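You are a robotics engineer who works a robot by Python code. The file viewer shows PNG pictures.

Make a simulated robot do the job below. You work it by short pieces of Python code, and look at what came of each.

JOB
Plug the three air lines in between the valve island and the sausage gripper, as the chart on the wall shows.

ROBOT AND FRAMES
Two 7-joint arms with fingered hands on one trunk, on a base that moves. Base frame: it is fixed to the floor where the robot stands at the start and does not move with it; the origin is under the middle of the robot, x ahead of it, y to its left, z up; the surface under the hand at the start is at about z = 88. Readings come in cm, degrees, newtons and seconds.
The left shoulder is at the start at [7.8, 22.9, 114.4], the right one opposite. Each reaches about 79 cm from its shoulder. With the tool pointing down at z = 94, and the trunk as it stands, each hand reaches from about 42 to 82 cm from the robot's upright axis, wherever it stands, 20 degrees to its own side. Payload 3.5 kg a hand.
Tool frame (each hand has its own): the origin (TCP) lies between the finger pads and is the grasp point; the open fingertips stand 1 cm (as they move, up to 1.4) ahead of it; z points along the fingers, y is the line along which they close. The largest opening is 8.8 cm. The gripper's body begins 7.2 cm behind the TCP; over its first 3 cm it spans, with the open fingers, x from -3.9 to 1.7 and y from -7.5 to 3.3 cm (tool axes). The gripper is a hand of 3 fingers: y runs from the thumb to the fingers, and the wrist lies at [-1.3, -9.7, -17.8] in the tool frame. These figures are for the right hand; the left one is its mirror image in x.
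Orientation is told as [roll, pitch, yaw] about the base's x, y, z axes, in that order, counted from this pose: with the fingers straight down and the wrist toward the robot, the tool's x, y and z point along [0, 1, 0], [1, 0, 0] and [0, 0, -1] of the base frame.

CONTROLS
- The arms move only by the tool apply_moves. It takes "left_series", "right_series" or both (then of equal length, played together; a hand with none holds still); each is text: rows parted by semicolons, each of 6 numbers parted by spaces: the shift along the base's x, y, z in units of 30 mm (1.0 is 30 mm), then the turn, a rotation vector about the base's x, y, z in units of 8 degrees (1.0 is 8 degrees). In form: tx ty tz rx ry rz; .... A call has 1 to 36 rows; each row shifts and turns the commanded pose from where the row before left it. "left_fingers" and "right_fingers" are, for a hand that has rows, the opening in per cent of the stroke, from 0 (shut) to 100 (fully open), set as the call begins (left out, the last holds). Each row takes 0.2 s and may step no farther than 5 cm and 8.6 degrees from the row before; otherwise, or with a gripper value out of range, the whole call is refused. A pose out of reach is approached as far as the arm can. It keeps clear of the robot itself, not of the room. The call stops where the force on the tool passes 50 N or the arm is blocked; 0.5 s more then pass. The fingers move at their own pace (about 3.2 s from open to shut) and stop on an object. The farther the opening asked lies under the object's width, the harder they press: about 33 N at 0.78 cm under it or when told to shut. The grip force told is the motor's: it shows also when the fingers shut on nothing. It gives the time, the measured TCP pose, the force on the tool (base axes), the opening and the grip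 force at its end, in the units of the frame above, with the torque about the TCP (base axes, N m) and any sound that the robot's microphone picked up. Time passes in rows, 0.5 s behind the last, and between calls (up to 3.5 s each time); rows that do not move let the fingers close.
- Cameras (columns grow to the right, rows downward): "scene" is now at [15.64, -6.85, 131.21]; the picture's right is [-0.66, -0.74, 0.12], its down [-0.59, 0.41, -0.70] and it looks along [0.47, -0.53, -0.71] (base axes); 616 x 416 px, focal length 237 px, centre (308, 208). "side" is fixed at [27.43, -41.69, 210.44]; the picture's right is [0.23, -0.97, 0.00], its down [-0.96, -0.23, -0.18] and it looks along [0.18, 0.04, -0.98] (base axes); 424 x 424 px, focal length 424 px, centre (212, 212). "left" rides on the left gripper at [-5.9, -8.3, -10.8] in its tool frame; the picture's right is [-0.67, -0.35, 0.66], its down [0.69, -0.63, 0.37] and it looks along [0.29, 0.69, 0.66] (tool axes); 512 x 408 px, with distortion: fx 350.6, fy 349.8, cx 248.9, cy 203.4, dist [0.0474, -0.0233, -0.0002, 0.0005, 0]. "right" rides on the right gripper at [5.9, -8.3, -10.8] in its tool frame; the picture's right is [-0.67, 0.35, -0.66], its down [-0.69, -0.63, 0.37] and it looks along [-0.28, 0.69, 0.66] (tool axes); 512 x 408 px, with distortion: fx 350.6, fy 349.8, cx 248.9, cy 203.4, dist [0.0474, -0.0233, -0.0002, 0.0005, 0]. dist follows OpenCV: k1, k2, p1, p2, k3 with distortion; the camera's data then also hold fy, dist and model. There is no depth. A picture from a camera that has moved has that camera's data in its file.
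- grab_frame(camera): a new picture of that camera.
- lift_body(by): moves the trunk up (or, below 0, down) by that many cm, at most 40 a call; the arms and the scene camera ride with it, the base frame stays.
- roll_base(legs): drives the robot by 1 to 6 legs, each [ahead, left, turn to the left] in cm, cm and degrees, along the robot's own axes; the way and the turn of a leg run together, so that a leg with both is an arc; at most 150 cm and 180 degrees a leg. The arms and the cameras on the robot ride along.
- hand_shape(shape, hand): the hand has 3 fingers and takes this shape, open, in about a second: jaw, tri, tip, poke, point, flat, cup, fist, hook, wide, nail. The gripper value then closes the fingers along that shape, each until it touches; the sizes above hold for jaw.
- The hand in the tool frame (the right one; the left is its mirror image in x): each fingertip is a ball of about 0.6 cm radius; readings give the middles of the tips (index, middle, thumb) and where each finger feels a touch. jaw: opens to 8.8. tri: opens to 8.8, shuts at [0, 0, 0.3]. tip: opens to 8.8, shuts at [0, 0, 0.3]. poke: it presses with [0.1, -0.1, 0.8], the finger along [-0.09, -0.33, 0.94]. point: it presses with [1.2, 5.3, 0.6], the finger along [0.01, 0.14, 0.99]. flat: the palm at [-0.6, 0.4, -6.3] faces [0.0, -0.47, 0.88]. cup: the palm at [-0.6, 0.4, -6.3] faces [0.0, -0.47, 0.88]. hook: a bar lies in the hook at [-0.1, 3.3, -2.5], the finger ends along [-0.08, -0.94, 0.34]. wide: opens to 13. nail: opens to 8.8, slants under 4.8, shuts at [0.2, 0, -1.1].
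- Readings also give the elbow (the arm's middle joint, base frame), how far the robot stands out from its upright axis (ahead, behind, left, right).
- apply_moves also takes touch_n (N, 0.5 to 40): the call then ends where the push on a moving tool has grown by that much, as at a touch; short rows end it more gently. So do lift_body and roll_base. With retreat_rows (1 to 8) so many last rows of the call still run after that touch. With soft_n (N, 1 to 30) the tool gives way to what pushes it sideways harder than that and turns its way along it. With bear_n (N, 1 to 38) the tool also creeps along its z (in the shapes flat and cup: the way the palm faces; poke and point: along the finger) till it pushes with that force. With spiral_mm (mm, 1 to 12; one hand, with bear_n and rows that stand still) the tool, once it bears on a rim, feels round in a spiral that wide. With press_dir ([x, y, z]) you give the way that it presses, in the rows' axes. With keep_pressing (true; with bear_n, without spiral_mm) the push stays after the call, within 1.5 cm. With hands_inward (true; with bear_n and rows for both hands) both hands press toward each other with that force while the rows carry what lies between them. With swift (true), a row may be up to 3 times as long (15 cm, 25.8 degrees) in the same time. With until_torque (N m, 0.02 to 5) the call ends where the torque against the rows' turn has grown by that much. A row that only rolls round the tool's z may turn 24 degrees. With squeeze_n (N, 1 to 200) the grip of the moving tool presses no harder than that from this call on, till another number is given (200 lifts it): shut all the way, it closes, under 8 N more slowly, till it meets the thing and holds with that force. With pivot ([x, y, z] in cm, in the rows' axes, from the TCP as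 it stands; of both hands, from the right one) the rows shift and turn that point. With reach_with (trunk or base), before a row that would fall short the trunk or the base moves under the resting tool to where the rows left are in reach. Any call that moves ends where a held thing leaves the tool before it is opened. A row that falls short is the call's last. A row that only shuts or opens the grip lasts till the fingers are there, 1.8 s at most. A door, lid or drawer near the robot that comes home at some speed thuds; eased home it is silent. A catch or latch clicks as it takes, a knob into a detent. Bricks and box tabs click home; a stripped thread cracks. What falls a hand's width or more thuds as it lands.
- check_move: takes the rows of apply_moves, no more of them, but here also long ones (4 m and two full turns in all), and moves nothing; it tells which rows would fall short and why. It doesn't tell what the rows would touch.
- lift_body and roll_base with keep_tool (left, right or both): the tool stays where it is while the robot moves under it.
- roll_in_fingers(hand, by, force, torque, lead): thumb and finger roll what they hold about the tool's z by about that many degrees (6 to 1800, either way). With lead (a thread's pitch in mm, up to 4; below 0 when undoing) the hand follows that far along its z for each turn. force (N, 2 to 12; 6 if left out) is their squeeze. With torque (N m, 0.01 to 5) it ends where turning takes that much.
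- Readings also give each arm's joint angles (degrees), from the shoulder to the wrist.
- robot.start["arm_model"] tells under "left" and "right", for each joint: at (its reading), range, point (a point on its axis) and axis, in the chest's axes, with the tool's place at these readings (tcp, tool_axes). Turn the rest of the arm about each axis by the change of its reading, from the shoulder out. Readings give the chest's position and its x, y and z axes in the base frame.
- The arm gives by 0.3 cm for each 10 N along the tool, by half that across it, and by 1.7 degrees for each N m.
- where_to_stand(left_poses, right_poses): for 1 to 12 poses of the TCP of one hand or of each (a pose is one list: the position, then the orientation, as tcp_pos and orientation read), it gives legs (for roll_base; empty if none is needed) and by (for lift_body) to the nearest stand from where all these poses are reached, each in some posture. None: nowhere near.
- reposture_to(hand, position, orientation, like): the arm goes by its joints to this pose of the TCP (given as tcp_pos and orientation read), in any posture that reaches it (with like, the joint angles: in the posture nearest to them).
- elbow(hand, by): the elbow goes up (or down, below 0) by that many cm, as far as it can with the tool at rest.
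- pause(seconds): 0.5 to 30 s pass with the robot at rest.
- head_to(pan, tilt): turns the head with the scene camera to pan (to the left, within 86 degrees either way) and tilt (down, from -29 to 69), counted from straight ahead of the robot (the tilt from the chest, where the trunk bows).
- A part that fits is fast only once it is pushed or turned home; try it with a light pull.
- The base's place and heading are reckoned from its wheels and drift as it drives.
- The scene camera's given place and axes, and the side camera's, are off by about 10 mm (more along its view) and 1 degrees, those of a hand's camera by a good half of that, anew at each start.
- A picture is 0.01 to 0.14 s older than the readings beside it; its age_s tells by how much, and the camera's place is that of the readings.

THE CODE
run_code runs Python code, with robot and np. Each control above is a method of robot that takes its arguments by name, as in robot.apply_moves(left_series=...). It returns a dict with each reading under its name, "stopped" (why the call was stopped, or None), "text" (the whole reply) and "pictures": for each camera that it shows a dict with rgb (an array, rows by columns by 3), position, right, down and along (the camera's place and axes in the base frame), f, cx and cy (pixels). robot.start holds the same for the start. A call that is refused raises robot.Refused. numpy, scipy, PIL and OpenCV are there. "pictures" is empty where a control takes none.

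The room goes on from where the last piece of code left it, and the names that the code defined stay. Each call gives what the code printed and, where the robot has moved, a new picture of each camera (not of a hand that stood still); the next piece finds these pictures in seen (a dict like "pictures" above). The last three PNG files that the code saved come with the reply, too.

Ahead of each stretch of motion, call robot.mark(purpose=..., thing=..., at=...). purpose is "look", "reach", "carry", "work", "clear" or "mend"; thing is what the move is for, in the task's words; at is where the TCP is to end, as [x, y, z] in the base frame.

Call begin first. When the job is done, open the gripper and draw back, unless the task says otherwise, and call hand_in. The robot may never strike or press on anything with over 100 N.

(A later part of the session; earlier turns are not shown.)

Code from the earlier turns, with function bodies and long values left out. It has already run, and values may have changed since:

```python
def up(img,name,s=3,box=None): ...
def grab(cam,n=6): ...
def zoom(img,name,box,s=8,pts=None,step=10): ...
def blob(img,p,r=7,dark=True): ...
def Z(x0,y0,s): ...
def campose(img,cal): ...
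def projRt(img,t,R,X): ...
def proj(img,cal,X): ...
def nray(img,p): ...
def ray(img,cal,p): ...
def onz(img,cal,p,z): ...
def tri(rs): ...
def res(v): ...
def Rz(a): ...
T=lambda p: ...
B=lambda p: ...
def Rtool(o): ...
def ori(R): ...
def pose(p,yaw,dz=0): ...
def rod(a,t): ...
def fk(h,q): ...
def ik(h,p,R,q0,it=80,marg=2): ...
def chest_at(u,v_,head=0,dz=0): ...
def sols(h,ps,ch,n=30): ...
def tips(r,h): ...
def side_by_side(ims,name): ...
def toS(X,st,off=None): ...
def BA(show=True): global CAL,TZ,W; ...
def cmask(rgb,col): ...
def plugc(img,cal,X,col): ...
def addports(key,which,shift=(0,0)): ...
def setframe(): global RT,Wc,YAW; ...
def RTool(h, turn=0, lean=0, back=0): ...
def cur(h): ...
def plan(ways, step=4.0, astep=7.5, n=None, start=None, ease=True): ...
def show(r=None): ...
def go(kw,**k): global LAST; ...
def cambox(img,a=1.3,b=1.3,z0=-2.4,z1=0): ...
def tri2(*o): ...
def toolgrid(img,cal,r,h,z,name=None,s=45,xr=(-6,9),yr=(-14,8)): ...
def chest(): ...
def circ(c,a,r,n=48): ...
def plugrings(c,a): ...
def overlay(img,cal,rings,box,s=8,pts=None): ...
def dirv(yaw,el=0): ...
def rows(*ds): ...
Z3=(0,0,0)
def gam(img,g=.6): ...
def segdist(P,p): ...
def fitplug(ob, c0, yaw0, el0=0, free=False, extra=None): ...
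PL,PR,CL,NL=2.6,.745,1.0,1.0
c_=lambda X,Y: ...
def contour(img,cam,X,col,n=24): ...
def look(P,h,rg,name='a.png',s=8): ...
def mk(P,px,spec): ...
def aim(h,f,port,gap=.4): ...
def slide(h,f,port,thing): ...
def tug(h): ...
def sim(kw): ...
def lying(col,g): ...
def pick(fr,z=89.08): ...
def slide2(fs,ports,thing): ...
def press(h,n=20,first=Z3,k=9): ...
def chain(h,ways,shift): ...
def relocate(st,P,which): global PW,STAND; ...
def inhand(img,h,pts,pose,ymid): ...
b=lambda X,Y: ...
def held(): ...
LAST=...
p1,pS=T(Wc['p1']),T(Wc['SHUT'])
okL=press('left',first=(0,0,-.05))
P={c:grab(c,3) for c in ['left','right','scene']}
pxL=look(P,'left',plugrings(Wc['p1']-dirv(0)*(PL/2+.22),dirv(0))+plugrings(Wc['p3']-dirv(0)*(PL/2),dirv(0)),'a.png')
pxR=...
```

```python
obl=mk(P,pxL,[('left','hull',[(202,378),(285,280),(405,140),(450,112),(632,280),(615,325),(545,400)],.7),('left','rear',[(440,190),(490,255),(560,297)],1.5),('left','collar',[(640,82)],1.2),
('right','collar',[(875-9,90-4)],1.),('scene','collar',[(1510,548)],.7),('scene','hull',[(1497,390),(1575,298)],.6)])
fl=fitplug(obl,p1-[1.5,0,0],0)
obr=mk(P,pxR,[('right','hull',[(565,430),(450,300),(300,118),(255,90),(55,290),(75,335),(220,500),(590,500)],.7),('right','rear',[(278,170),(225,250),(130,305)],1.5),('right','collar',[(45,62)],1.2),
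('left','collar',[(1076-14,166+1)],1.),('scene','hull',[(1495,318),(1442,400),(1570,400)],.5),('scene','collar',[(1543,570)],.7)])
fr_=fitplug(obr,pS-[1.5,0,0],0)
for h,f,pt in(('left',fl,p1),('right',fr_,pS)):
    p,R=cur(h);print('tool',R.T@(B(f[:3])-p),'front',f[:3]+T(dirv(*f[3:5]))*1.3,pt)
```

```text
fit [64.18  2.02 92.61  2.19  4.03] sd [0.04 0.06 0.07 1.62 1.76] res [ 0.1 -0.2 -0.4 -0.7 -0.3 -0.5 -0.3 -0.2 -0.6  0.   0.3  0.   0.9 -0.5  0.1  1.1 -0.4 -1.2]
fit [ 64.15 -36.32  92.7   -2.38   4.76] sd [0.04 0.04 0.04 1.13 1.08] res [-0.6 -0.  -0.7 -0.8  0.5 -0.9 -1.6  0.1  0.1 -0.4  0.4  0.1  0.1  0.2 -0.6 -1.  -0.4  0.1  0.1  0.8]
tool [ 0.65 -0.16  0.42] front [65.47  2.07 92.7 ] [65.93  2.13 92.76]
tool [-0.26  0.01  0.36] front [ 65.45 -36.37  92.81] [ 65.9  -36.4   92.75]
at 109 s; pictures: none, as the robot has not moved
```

```python
go(dict(left_series=rows((.14,.03,-.04),*[Z3]*4),right_series=rows((-.2,.05,-.04),*[Z3]*4)),left_fingers=0,right_fingers=0,squeeze_n=28)
good=lambda h:LAST[h+'_width']>.5 and abs(LAST[h+'_fingertips'][0][0])<.8 and LAST[h+'_gripper_force']>20
robot.mark(purpose='work',thing='yellow air line into port 1 and SHUT',at=[float(x) for x in B(pS+[-1.6,.1,.25])])
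okL=okR=None
if good('left') and good('right'):
    okL=press('left',first=(0,.03,.1),k=8);print(okL)
    if okL: okR=press('right',first=(0,-.03,.08),k=8);print(okR)
P={c:grab(c,3) for c in ['left','right','scene']}
pxL=look(P,'left',plugrings(Wc['p1']-dirv(0)*(PL/2),dirv(0))+plugrings(Wc['p3']-dirv(0)*(PL/2),dirv(0)),'a.png');pxR=look(P,'right',plugrings(Wc['SHUT']-dirv(0)*(PL/2),dirv(0))+plugrings(Wc['OPEN']-dirv(0)*(PL/2),dirv(0)),'b.png')
```

```text
t 110.6 stopped: None {'left_mean force': [-0.49, 1.53, 0.02], 'left_touch': [[-0.47, 0.81, 0.27], [0.93, 0.75, 0.17], [-0.08, -0.57, 0.01]], 'right_mean force': [-0.69, 0.48, -0.18], 'right_touch': [[0.56, 0.58, -0.52], [-1.14, 0.6, 0.03], [-0.02, -0.56, -0.55]], "left joints allow a turn about the tool's z of": [40.0, -50.0], "right joints allow a turn about the tool's z of": [150.0, -60.0]}
left [63.74  1.97 92.99] [  7.2    0.   -91.26] F [-1.27  1.46  0.2 ] M [0.02 0.01 0.03] w 0.84 g 27.9 q [ 85.  57. -68.  63. 147. -82. -53.] tips [[-0.5, 1.04, 0.3], [0.86, 1.05, 0.35], [-0.11, -0.9, 0.26]]
right [ 63.51 -36.24  92.64] [-9.7  -0.1  90.24] F [-2.69 -1.08 -0.4 ] M [0.03 0.02 0.04] w 0.77 g 22.3 q [ 68.  42. -30.  70. 119. -99. -33.] tips [[0.57, 0.42, 0.05], [-1.01, 0.89, 0.15], [0.13, -0.62, 0.05]]
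t 112.9 stopped: None {'left_mean force': [-13.67, 5.9, 0.07], 'left_touch': [[-0.62, 0.91, 0.13], [0.83, 0.62, 0.18], [-0.51, -0.45, 0.12]], 'right_mean force': [-1.44, -1.4, -2.5], 'right_touch': [[0.66, 0.62, -0.61], [-0.6, 0.52, -0.07], [0.01, -0.56, -0.59]], "left joints allow a turn about the tool's z of": [30.0, -50.0]}
left [64.3   1.93 92.98] [  7.1    0.2  -91.46] F [-13.29   0.31   0.  ] M [ 0.04 -0.04 -0.09] w 0.81 g 28.1 q [ 86.  55. -68.  60. 148. -84. -54.] tips [[-0.59, 1.13, 0.31], [0.86, 1.05, 0.35], [-0.6, -0.8, 0.2]]
right [ 63.48 -36.3   92.65] [-9.8  -0.3  90.24] F [-2.03 -3.5  -2.7 ] M [ 0.01  0.04 -0.06] w 0.62 g 28.1 q [ 68.  42. -30.  70. 119. -99. -33.] tips [[0.64, 0.35, 0.15], [-0.48, 0.59, 0.2], [0.05, -0.65, -0.02]]
False
[('left', (np.int64(218), np.int64(223), np.int64(302), np.int64(327)), 8), ('right', (np.int64(334), 0, np.int64(406), np.int64(82)), 8), ('scene', (np.int64(205), np.int64(194), np.int64(235), np.int64(236)), 20)] [   0  676 1256 1860]
[('right', (np.int64(228), np.int64(248), np.int64(312), np.int64(352)), 8), ('left', (np.int64(99), 0, np.int64(171), np.int64(87)), 8), ('scene', (np.int64(355), np.int64(194), np.int64(385), np.int64(236)), 20)] [   0  676 1256 1860]
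at 113 s; pictures: scene, right, left, side, a.png, b.png
```

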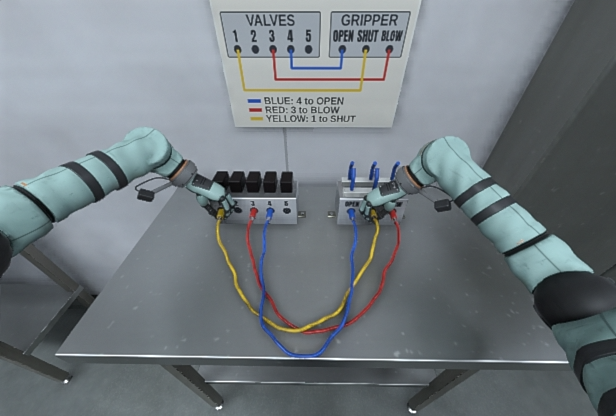

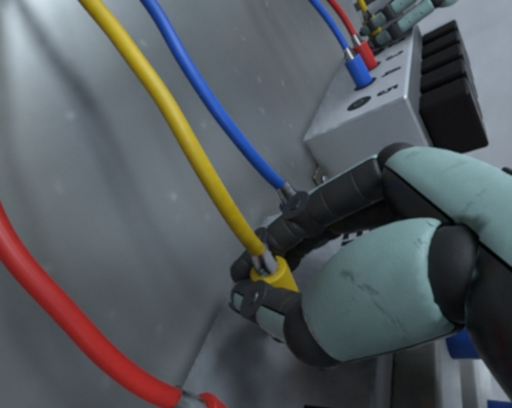

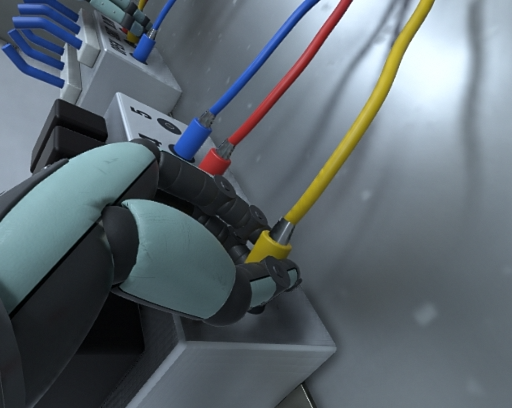

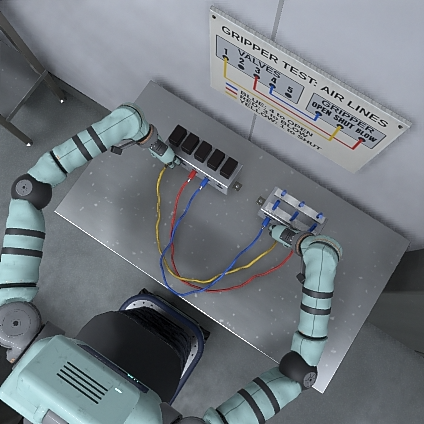

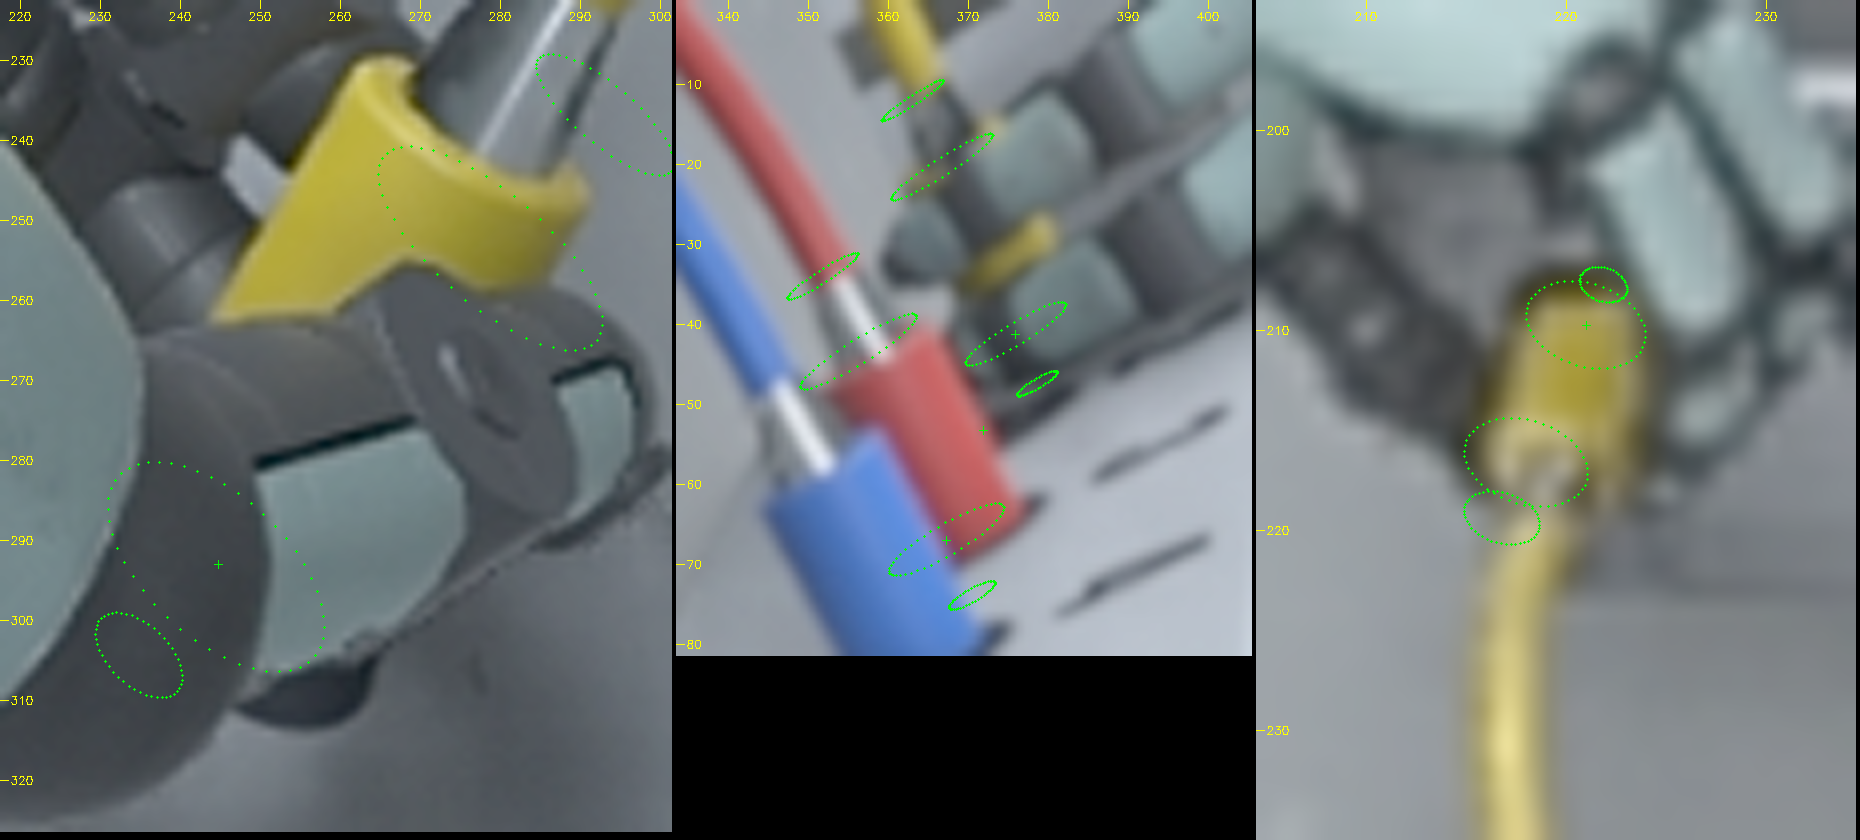

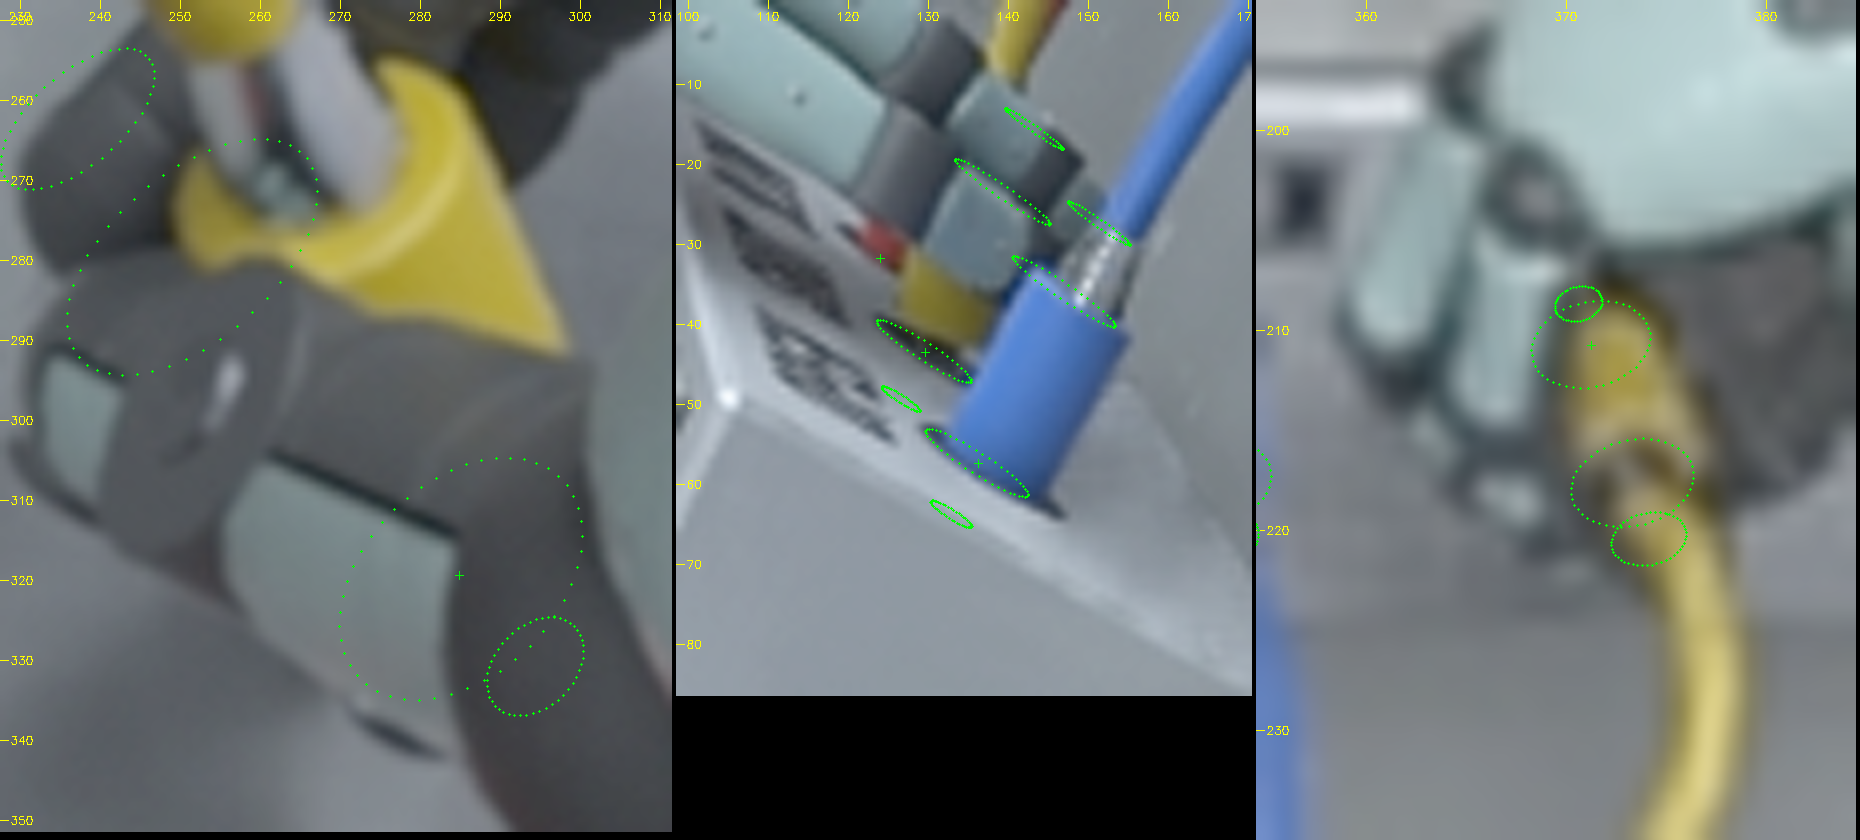

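```python
obl=mk(P,pxL,[('left','hull',[(212,315),(275,195),(335,85),(375,55),(590,190),(578,235),(545,285)],.7),('left','rear',[(370,110),(425,170),(500,205)],1.5),
('right','collar',[(925-20,88-6)],1.),('scene','collar',[(1540,512)],.7),('scene','hull',[(1497,400),(1575,290),(1643,370)],.6)])
fl=fitplug(obl,p1-[1.5,0,0],5)
obr=mk(P,pxR,[('right','hull',[(570,348),(520,220),(470,98),(430,58),(385,55),(170,210),(185,255)],.7),('right','rear',[(455,150),(415,230),(330,272)],1.5),('right','collar',[(238,32)],1.5),
('left','collar',[(1005-14,78-1)],1.),('left','hull',[(897-14,310),(935-14,335),(975-14,350)],1.),('scene','hull',[(1615,295),(1682,380)],.5),('scene','collar',[(1655,512)],.9)])
fr_=fitplug(obr,pS-[1.7,0,0],0,-8)
for h,f,pt,nm in(('left',fl,p1,'a.png'),('right',fr_,pS,'b.png')):
    p,R=cur(h);print('tool',R.T@(B(f[:3])-p),'front',f[:3]+T(dirv(*f[3:5]))*1.3,pt);look(P,h,plugrings(B(f[:3]),dirv(*f[3:5])),nm)
```

```text
fit [64.27  1.86 92.85  8.84 -3.47] sd [0.03 0.05 0.06 1.72 1.6 ] res [ 0.4 -0.4 -0.9 -0.4 -0.1 -0.7 -0.3  0.2 -0.6 -0.2  1.  -0.3 -0.   0.8 -0.6 -0.6 -0.3]
fit [ 64.31 -36.2   93.38  -0.72 -11.79] sd [0.03 0.05 0.04 1.84 1.29] res [ 0.9 -0.8 -2.  -1.3  0.6 -0.6 -0.8  0.5 -0.5 -0.   0.1 -1.6 -2.1 -0.9  1.1  0.3 -0.5  0.3 -0.9 -0.2 -1.4]
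tool [-0.05  0.07  0.12] front [65.55  2.06 92.77] [65.93  2.13 92.76]
[('left', (np.int64(218), np.int64(213), np.int64(302), np.int64(317)), 8), ('right', (np.int64(334), 0, np.int64(406), np.int64(82)), 8), ('scene', (np.int64(205), np.int64(194), np.int64(235), np.int64(236)), 20)] [   0  676 1256 1860]
tool [-0.95  0.1  -0.58] front [ 65.58 -36.22  93.11] [ 65.9  -36.4   92.75]
[('right', (np.int64(238), np.int64(238), np.int64(322), np.int64(342)), 8), ('left', (np.int64(94), 0, np.int64(166), np.int64(82)), 8), ('scene', (np.int64(355), np.int64(194), np.int64(385), np.int64(236)), 20)] [   0  676 1256 1860]
at 113 s; pictures: a.png, b.png
```

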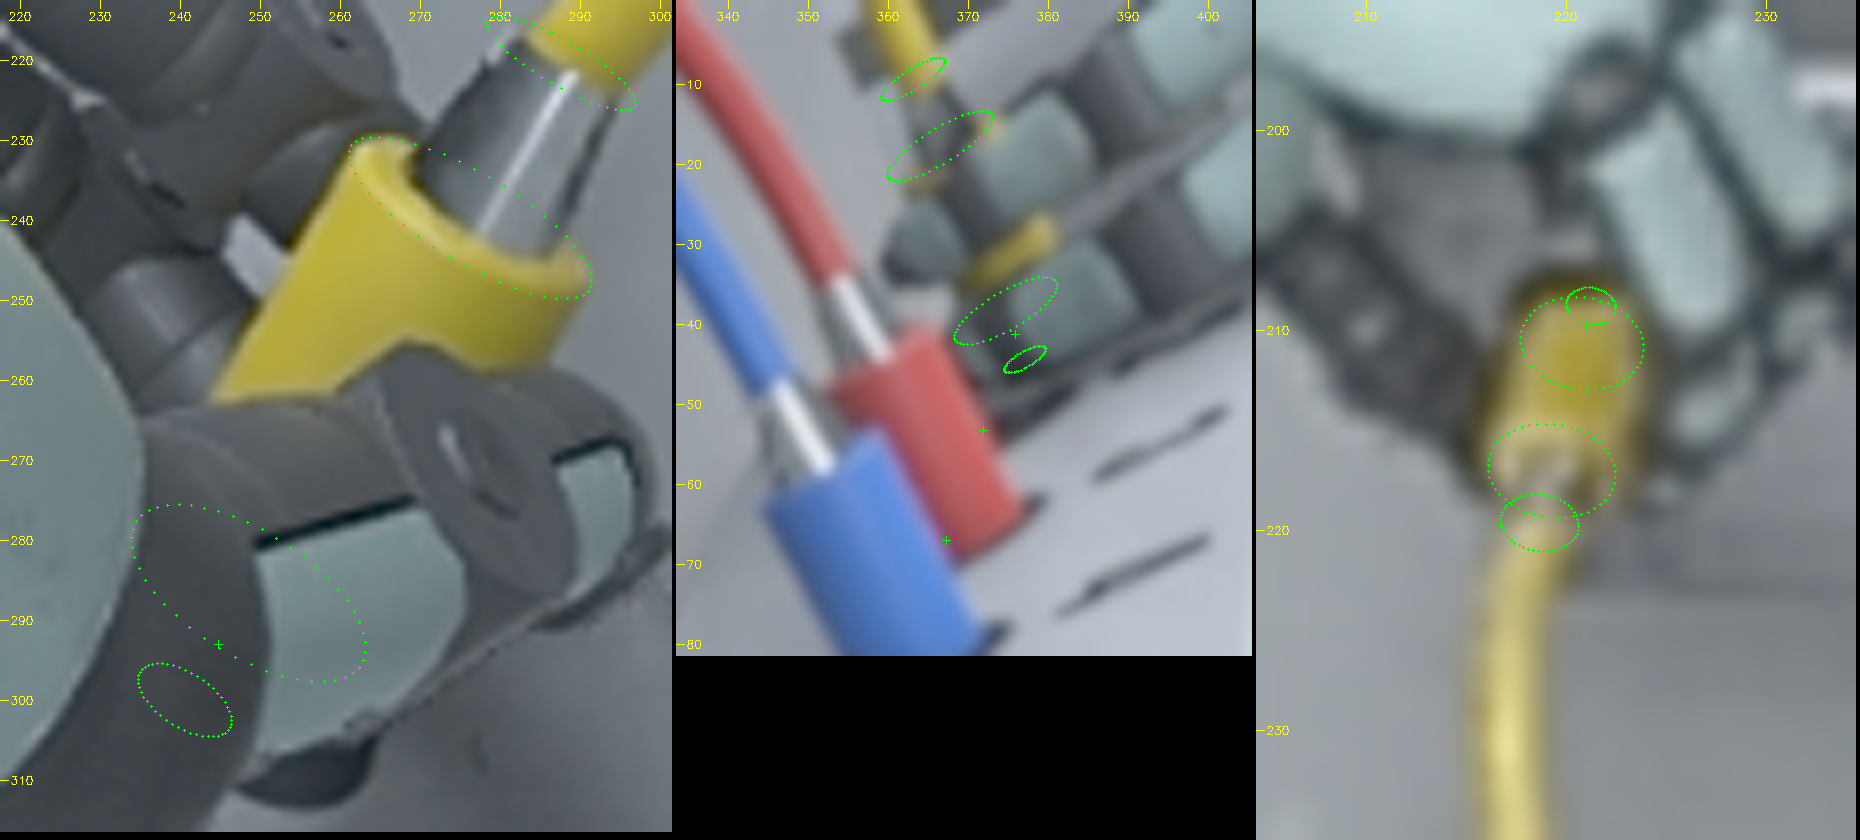

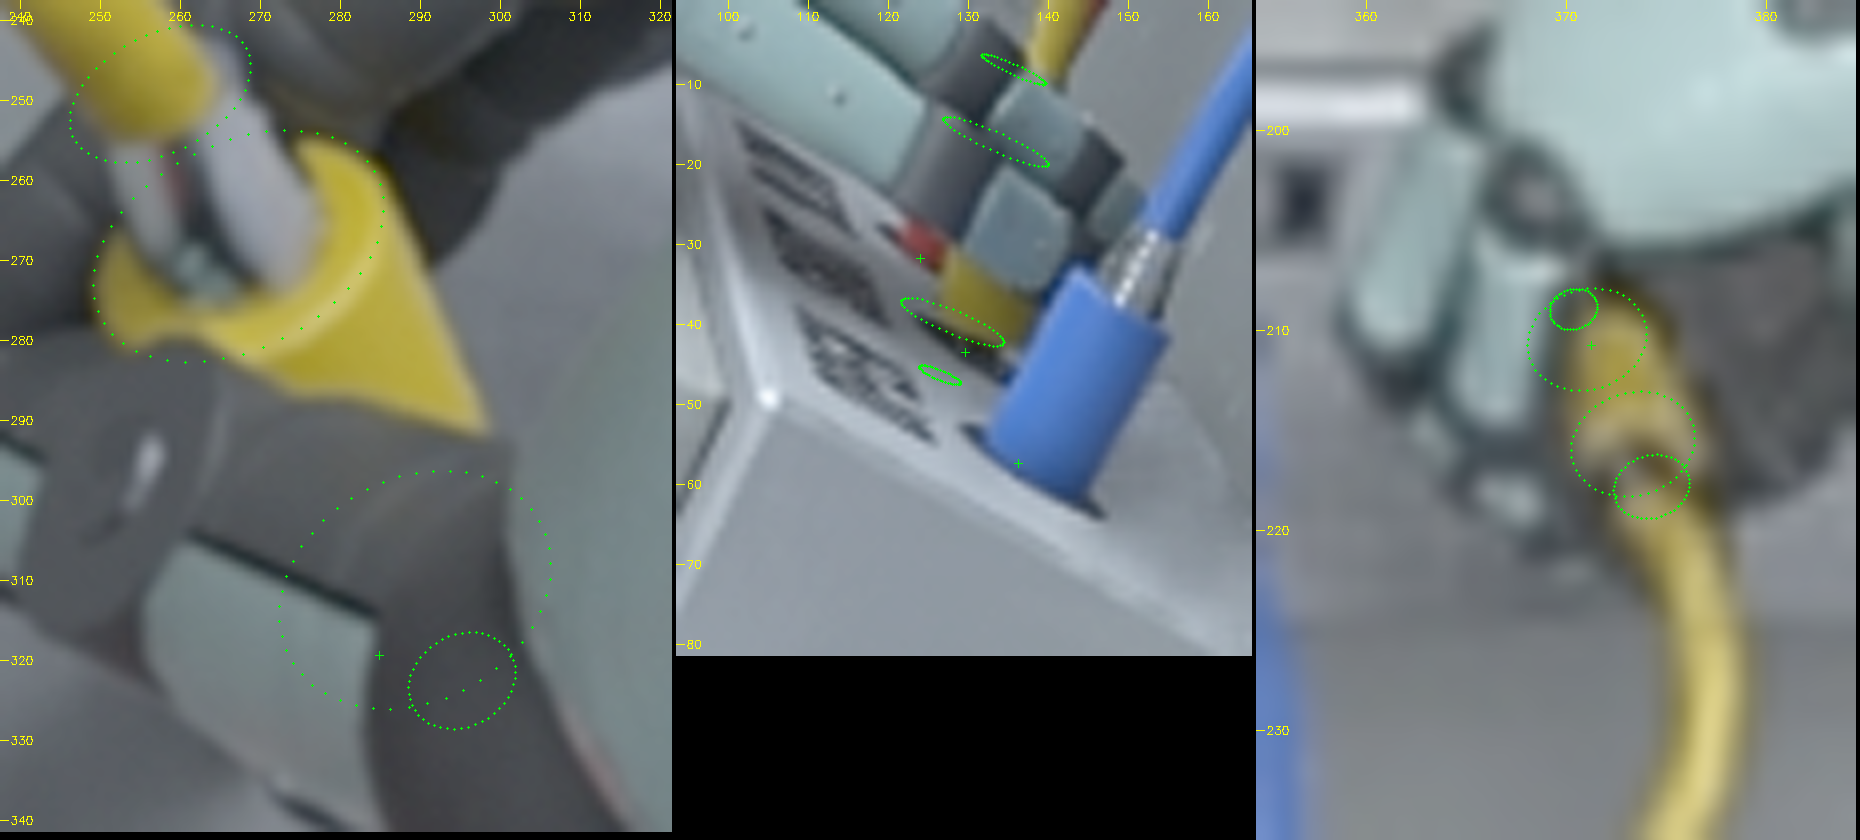

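```python
go(dict(left_series=rows(*[(0,.11,-.03,0,0,-2)]*3),right_series=rows(*[(.06,-.04,-.16,0,-2.5,0)]*3)))
okL=press('left',k=6);print(okL)
def both():
    global P,pxL,pxR
    P={c:grab(c,3) for c in ['left','right','scene']}
    pxL=look(P,'left',plugrings(Wc['p1']-dirv(0)*(PL/2),dirv(0))+plugrings(Wc['p3']-dirv(0)*(PL/2),dirv(0)),'a.png');pxR=look(P,'right',plugrings(Wc['SHUT']-dirv(0)*(PL/2),dirv(0))+plugrings(Wc['OPEN']-dirv(0)*(PL/2),dirv(0)),'b.png')
both()
```

```text
t 114.3 stopped: None {'left_touch': [[-0.49, 0.85, 0.12], [0.88, 0.73, 0.19], [-0.49, -0.33, 0.0]], 'right_touch': [[0.43, 0.82, -0.89], [-0.97, 0.59, -0.12], [0.06, -0.19, -0.59]], "left joints allow a turn about the tool's z of": [20.0, -210.0], "right joints allow a turn about the tool's z of": [200.0, -190.0]}
left [64.39  2.15 93.  ] [  7.1    0.   -97.26] F [-12.16  -3.43   0.5 ] M [ 0.   -0.01 -0.05] w 0.82 g 27.9 q [ 84.  52. -64.  54. 149. -93. -57.] tips [[-0.51, 1.09, 0.21], [0.86, 1.05, 0.35], [-0.47, -0.7, 0.06]]
right [ 63.39 -36.4   92.3 ] [-17.3   -0.3   90.44] F [-8.74  0.36  0.8 ] M [-0.02  0.    0.16] w 0.36 g 27.9 q [ 64.  43. -27.  78. 112. -93. -36.] tips [[0.63, 0.16, 0.18], [-0.81, 0.67, 0.14], [0.06, -0.37, 0.01]]
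t 115.9 stopped: None {'left_mean force': [-15.45, 3.52, -0.04], 'left_touch': [[-0.56, 1.0, 0.08], [0.79, 0.71, 0.16], [-0.58, -0.36, -0.03]], 'right_mean force': [-6.72, 3.22, -0.2], 'right_touch': [[0.47, 0.82, -0.96], [-0.93, 0.5, 0.0], [0.08, -0.18, -0.46]], "left joints allow a turn about the tool's z of": [20.0, -210.0]}
left [64.42  2.13 92.85] [  7.     0.1  -97.56] F [-15.02  -1.7    0.1 ] M [ 0.04 -0.04 -0.17] w 0.73 g 28.2 q [ 85.  51. -64.  52. 149. -94. -57.] tips [[-0.49, 1.17, 0.36], [0.86, 1.05, 0.35], [-0.72, -0.6, 0.09]]
right [ 63.39 -36.38  92.29] [-17.3   -0.3   90.44] F [-8.76  1.3  -1.6 ] M [ 0.02 -0.05  0.11] w 0.34 g 28.4 q [ 64.  43. -27.  77. 112. -93. -36.] tips [[0.63, 0.16, 0.18], [-0.72, 0.54, 0.18], [0.06, -0.37, 0.01]]
False
[('left', (np.int64(218), np.int64(218), np.int64(302), np.int64(322)), 8), ('right', (np.int64(339), 0, np.int64(411), np.int64(87)), 8), ('scene', (np.int64(205), np.int64(194), np.int64(235), np.int64(236)), 20)] [   0  676 1256 1860]
[('right', (np.int64(233), np.int64(248), np.int64(317), np.int64(352)), 8), ('left', (np.int64(84), np.int64(13), np.int64(156), np.int64(117)), 8), ('scene', (np.int64(355), np.int64(194), np.int64(385), np.int64(236)), 20)] [   0  676 1256 1860]
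at 116 s; pictures: scene, right, left, side, a.png, b.png
```

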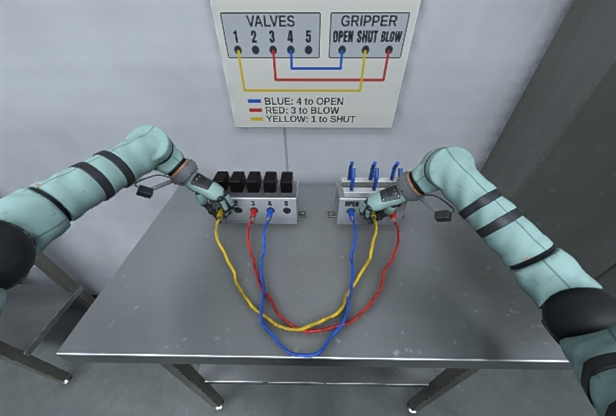

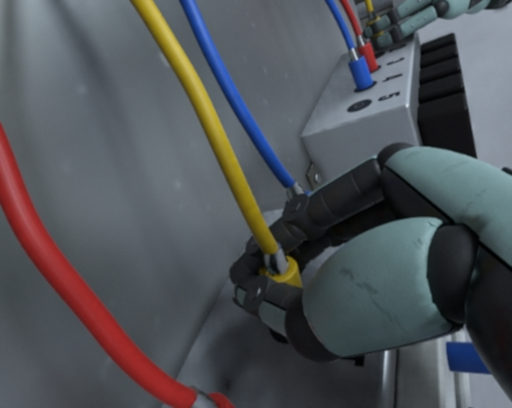

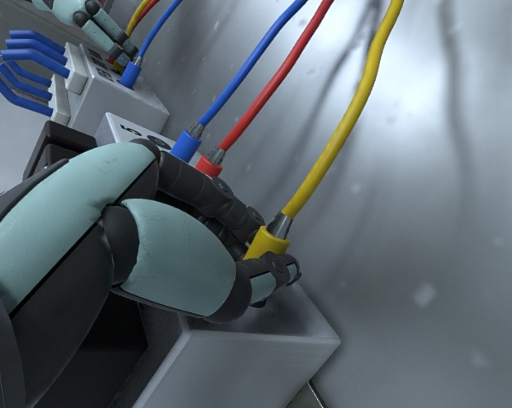

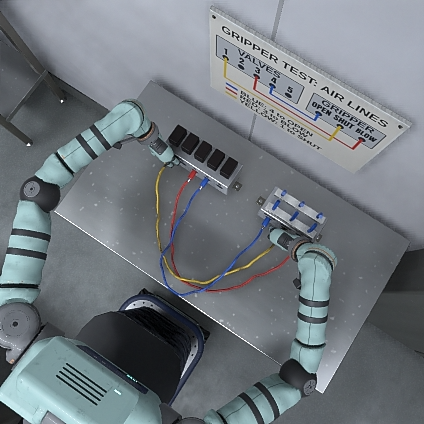

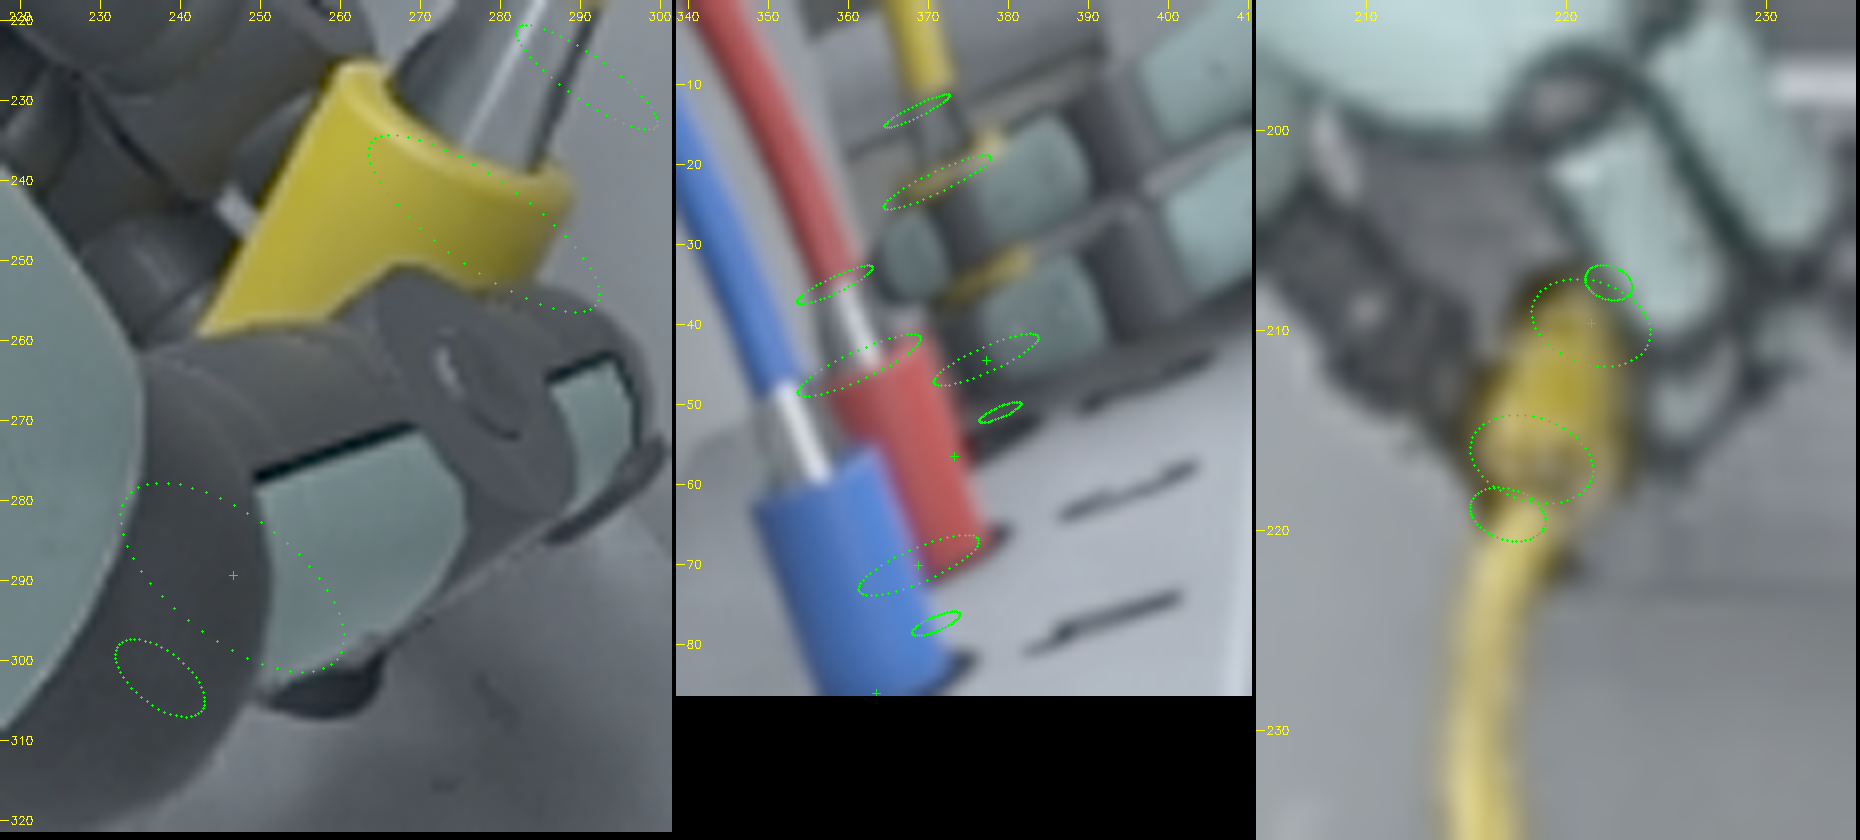

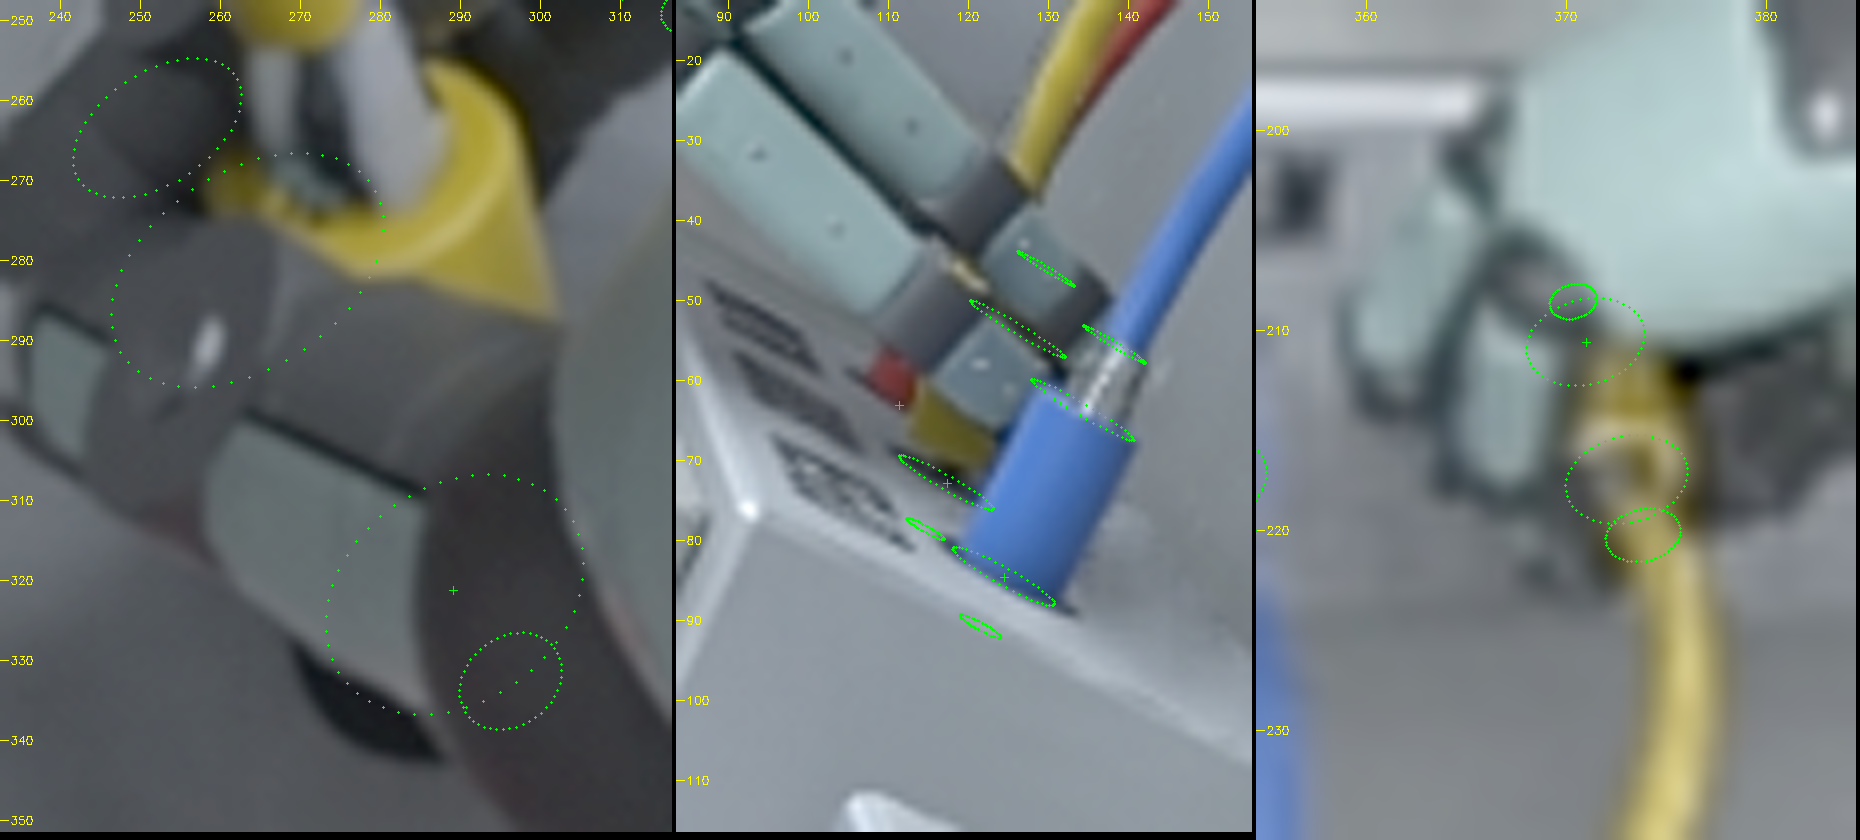

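```python
robot.mark(purpose='mend',thing='yellow plugs not yet home',at=[float(x) for x in B(pS+[-3.7,0,.2])])
go(dict(left_series=rows((-.3,-.05,0),(-.3,-.05,0),(-.1,0,0),Z3),right_series=rows((-.15,0,0),(-.1,0,0),Z3,Z3)),left_fingers=32,right_fingers=32)
w={'left':[(p1+[-3.2,-.1,2.2],RTool('left',93,16,0)),(p1+[-4.5,0,4],RTool('left',90,30,0))],'right':[(pS+[-3.4,.05,2.0],RTool('right',90,22,0)),(pS+[-4.5,0,4],RTool('right',90,30,0))]}
w2={'left':w['left']+[(p1+[-3.2,0,.2],RTool('left',90,48,0))],'right':w['right']+[(pS+[-3.2,0,.2],RTool('right',90,48,0))]}
k2=plan(w2,step=1.5);print(robot.check_move(**k2)['text'].split('\n')[0]);sim(k2)
both()
```

```text
t 117.2 stopped: None {"left joints allow a turn about the tool's z of": [30.0, -210.0], "right joints allow a turn about the tool's z of": [200.0, -200.0]}
left [64.28  2.09 92.99] [  7.2    0.   -97.06] F [ 0.08 -0.82  0.2 ] M [ 0.04 -0.01 -0.02] w 2.77 g 0.1 q [ 83.  52. -60.  56. 146. -94. -54.] tips [[-0.51, 2.03, 0.36], [0.95, 1.98, 0.3], [-0.05, -2.17, 0.19]]
right [ 63.35 -36.41  92.29] [-17.2   -0.2   90.24] F [-0.25  1.29 -0.6 ] M [ 0.   -0.01 -0.01] w 2.8 g 0.0 q [ 63.  44. -27.  79. 112. -92. -36.] tips [[0.48, 2.05, 0.27], [-0.9, 2.16, 0.34], [0.01, -2.19, 0.11]]
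every row is in reach
left [ 60.  71. -51. 101.  97. -35. -60.] 0.0 [[36.0, 20.0, 110.0], [32.0, 25.0, 111.0], [28.0, 28.0, 110.0], [27.0, 29.0, 108.0]]
right [ 44.  43. -17. 103.  82. -70. -50.] 0.0 [[34.0, -58.0, 101.0], [33.0, -60.0, 101.0], [31.0, -61.0, 99.0], [29.0, -61.0, 95.0]]
[('left', (np.int64(218), np.int64(223), np.int64(302), np.int64(327)), 8), ('right', (np.int64(339), 0, np.int64(411), np.int64(87)), 8), ('scene', (np.int64(205), np.int64(194), np.int64(235), np.int64(236)), 20)] [   0  676 1256 1860]
[('right', (np.int64(233), np.int64(253), np.int64(317), np.int64(357)), 8), ('left', (np.int64(89), np.int64(13), np.int64(161), np.int64(117)), 8), ('scene', (np.int64(355), np.int64(194), np.int64(385), np.int64(236)), 20)] [   0  676 1256 1860]
at 117 s; pictures: scene, right, left, side, a.png, b.png
```

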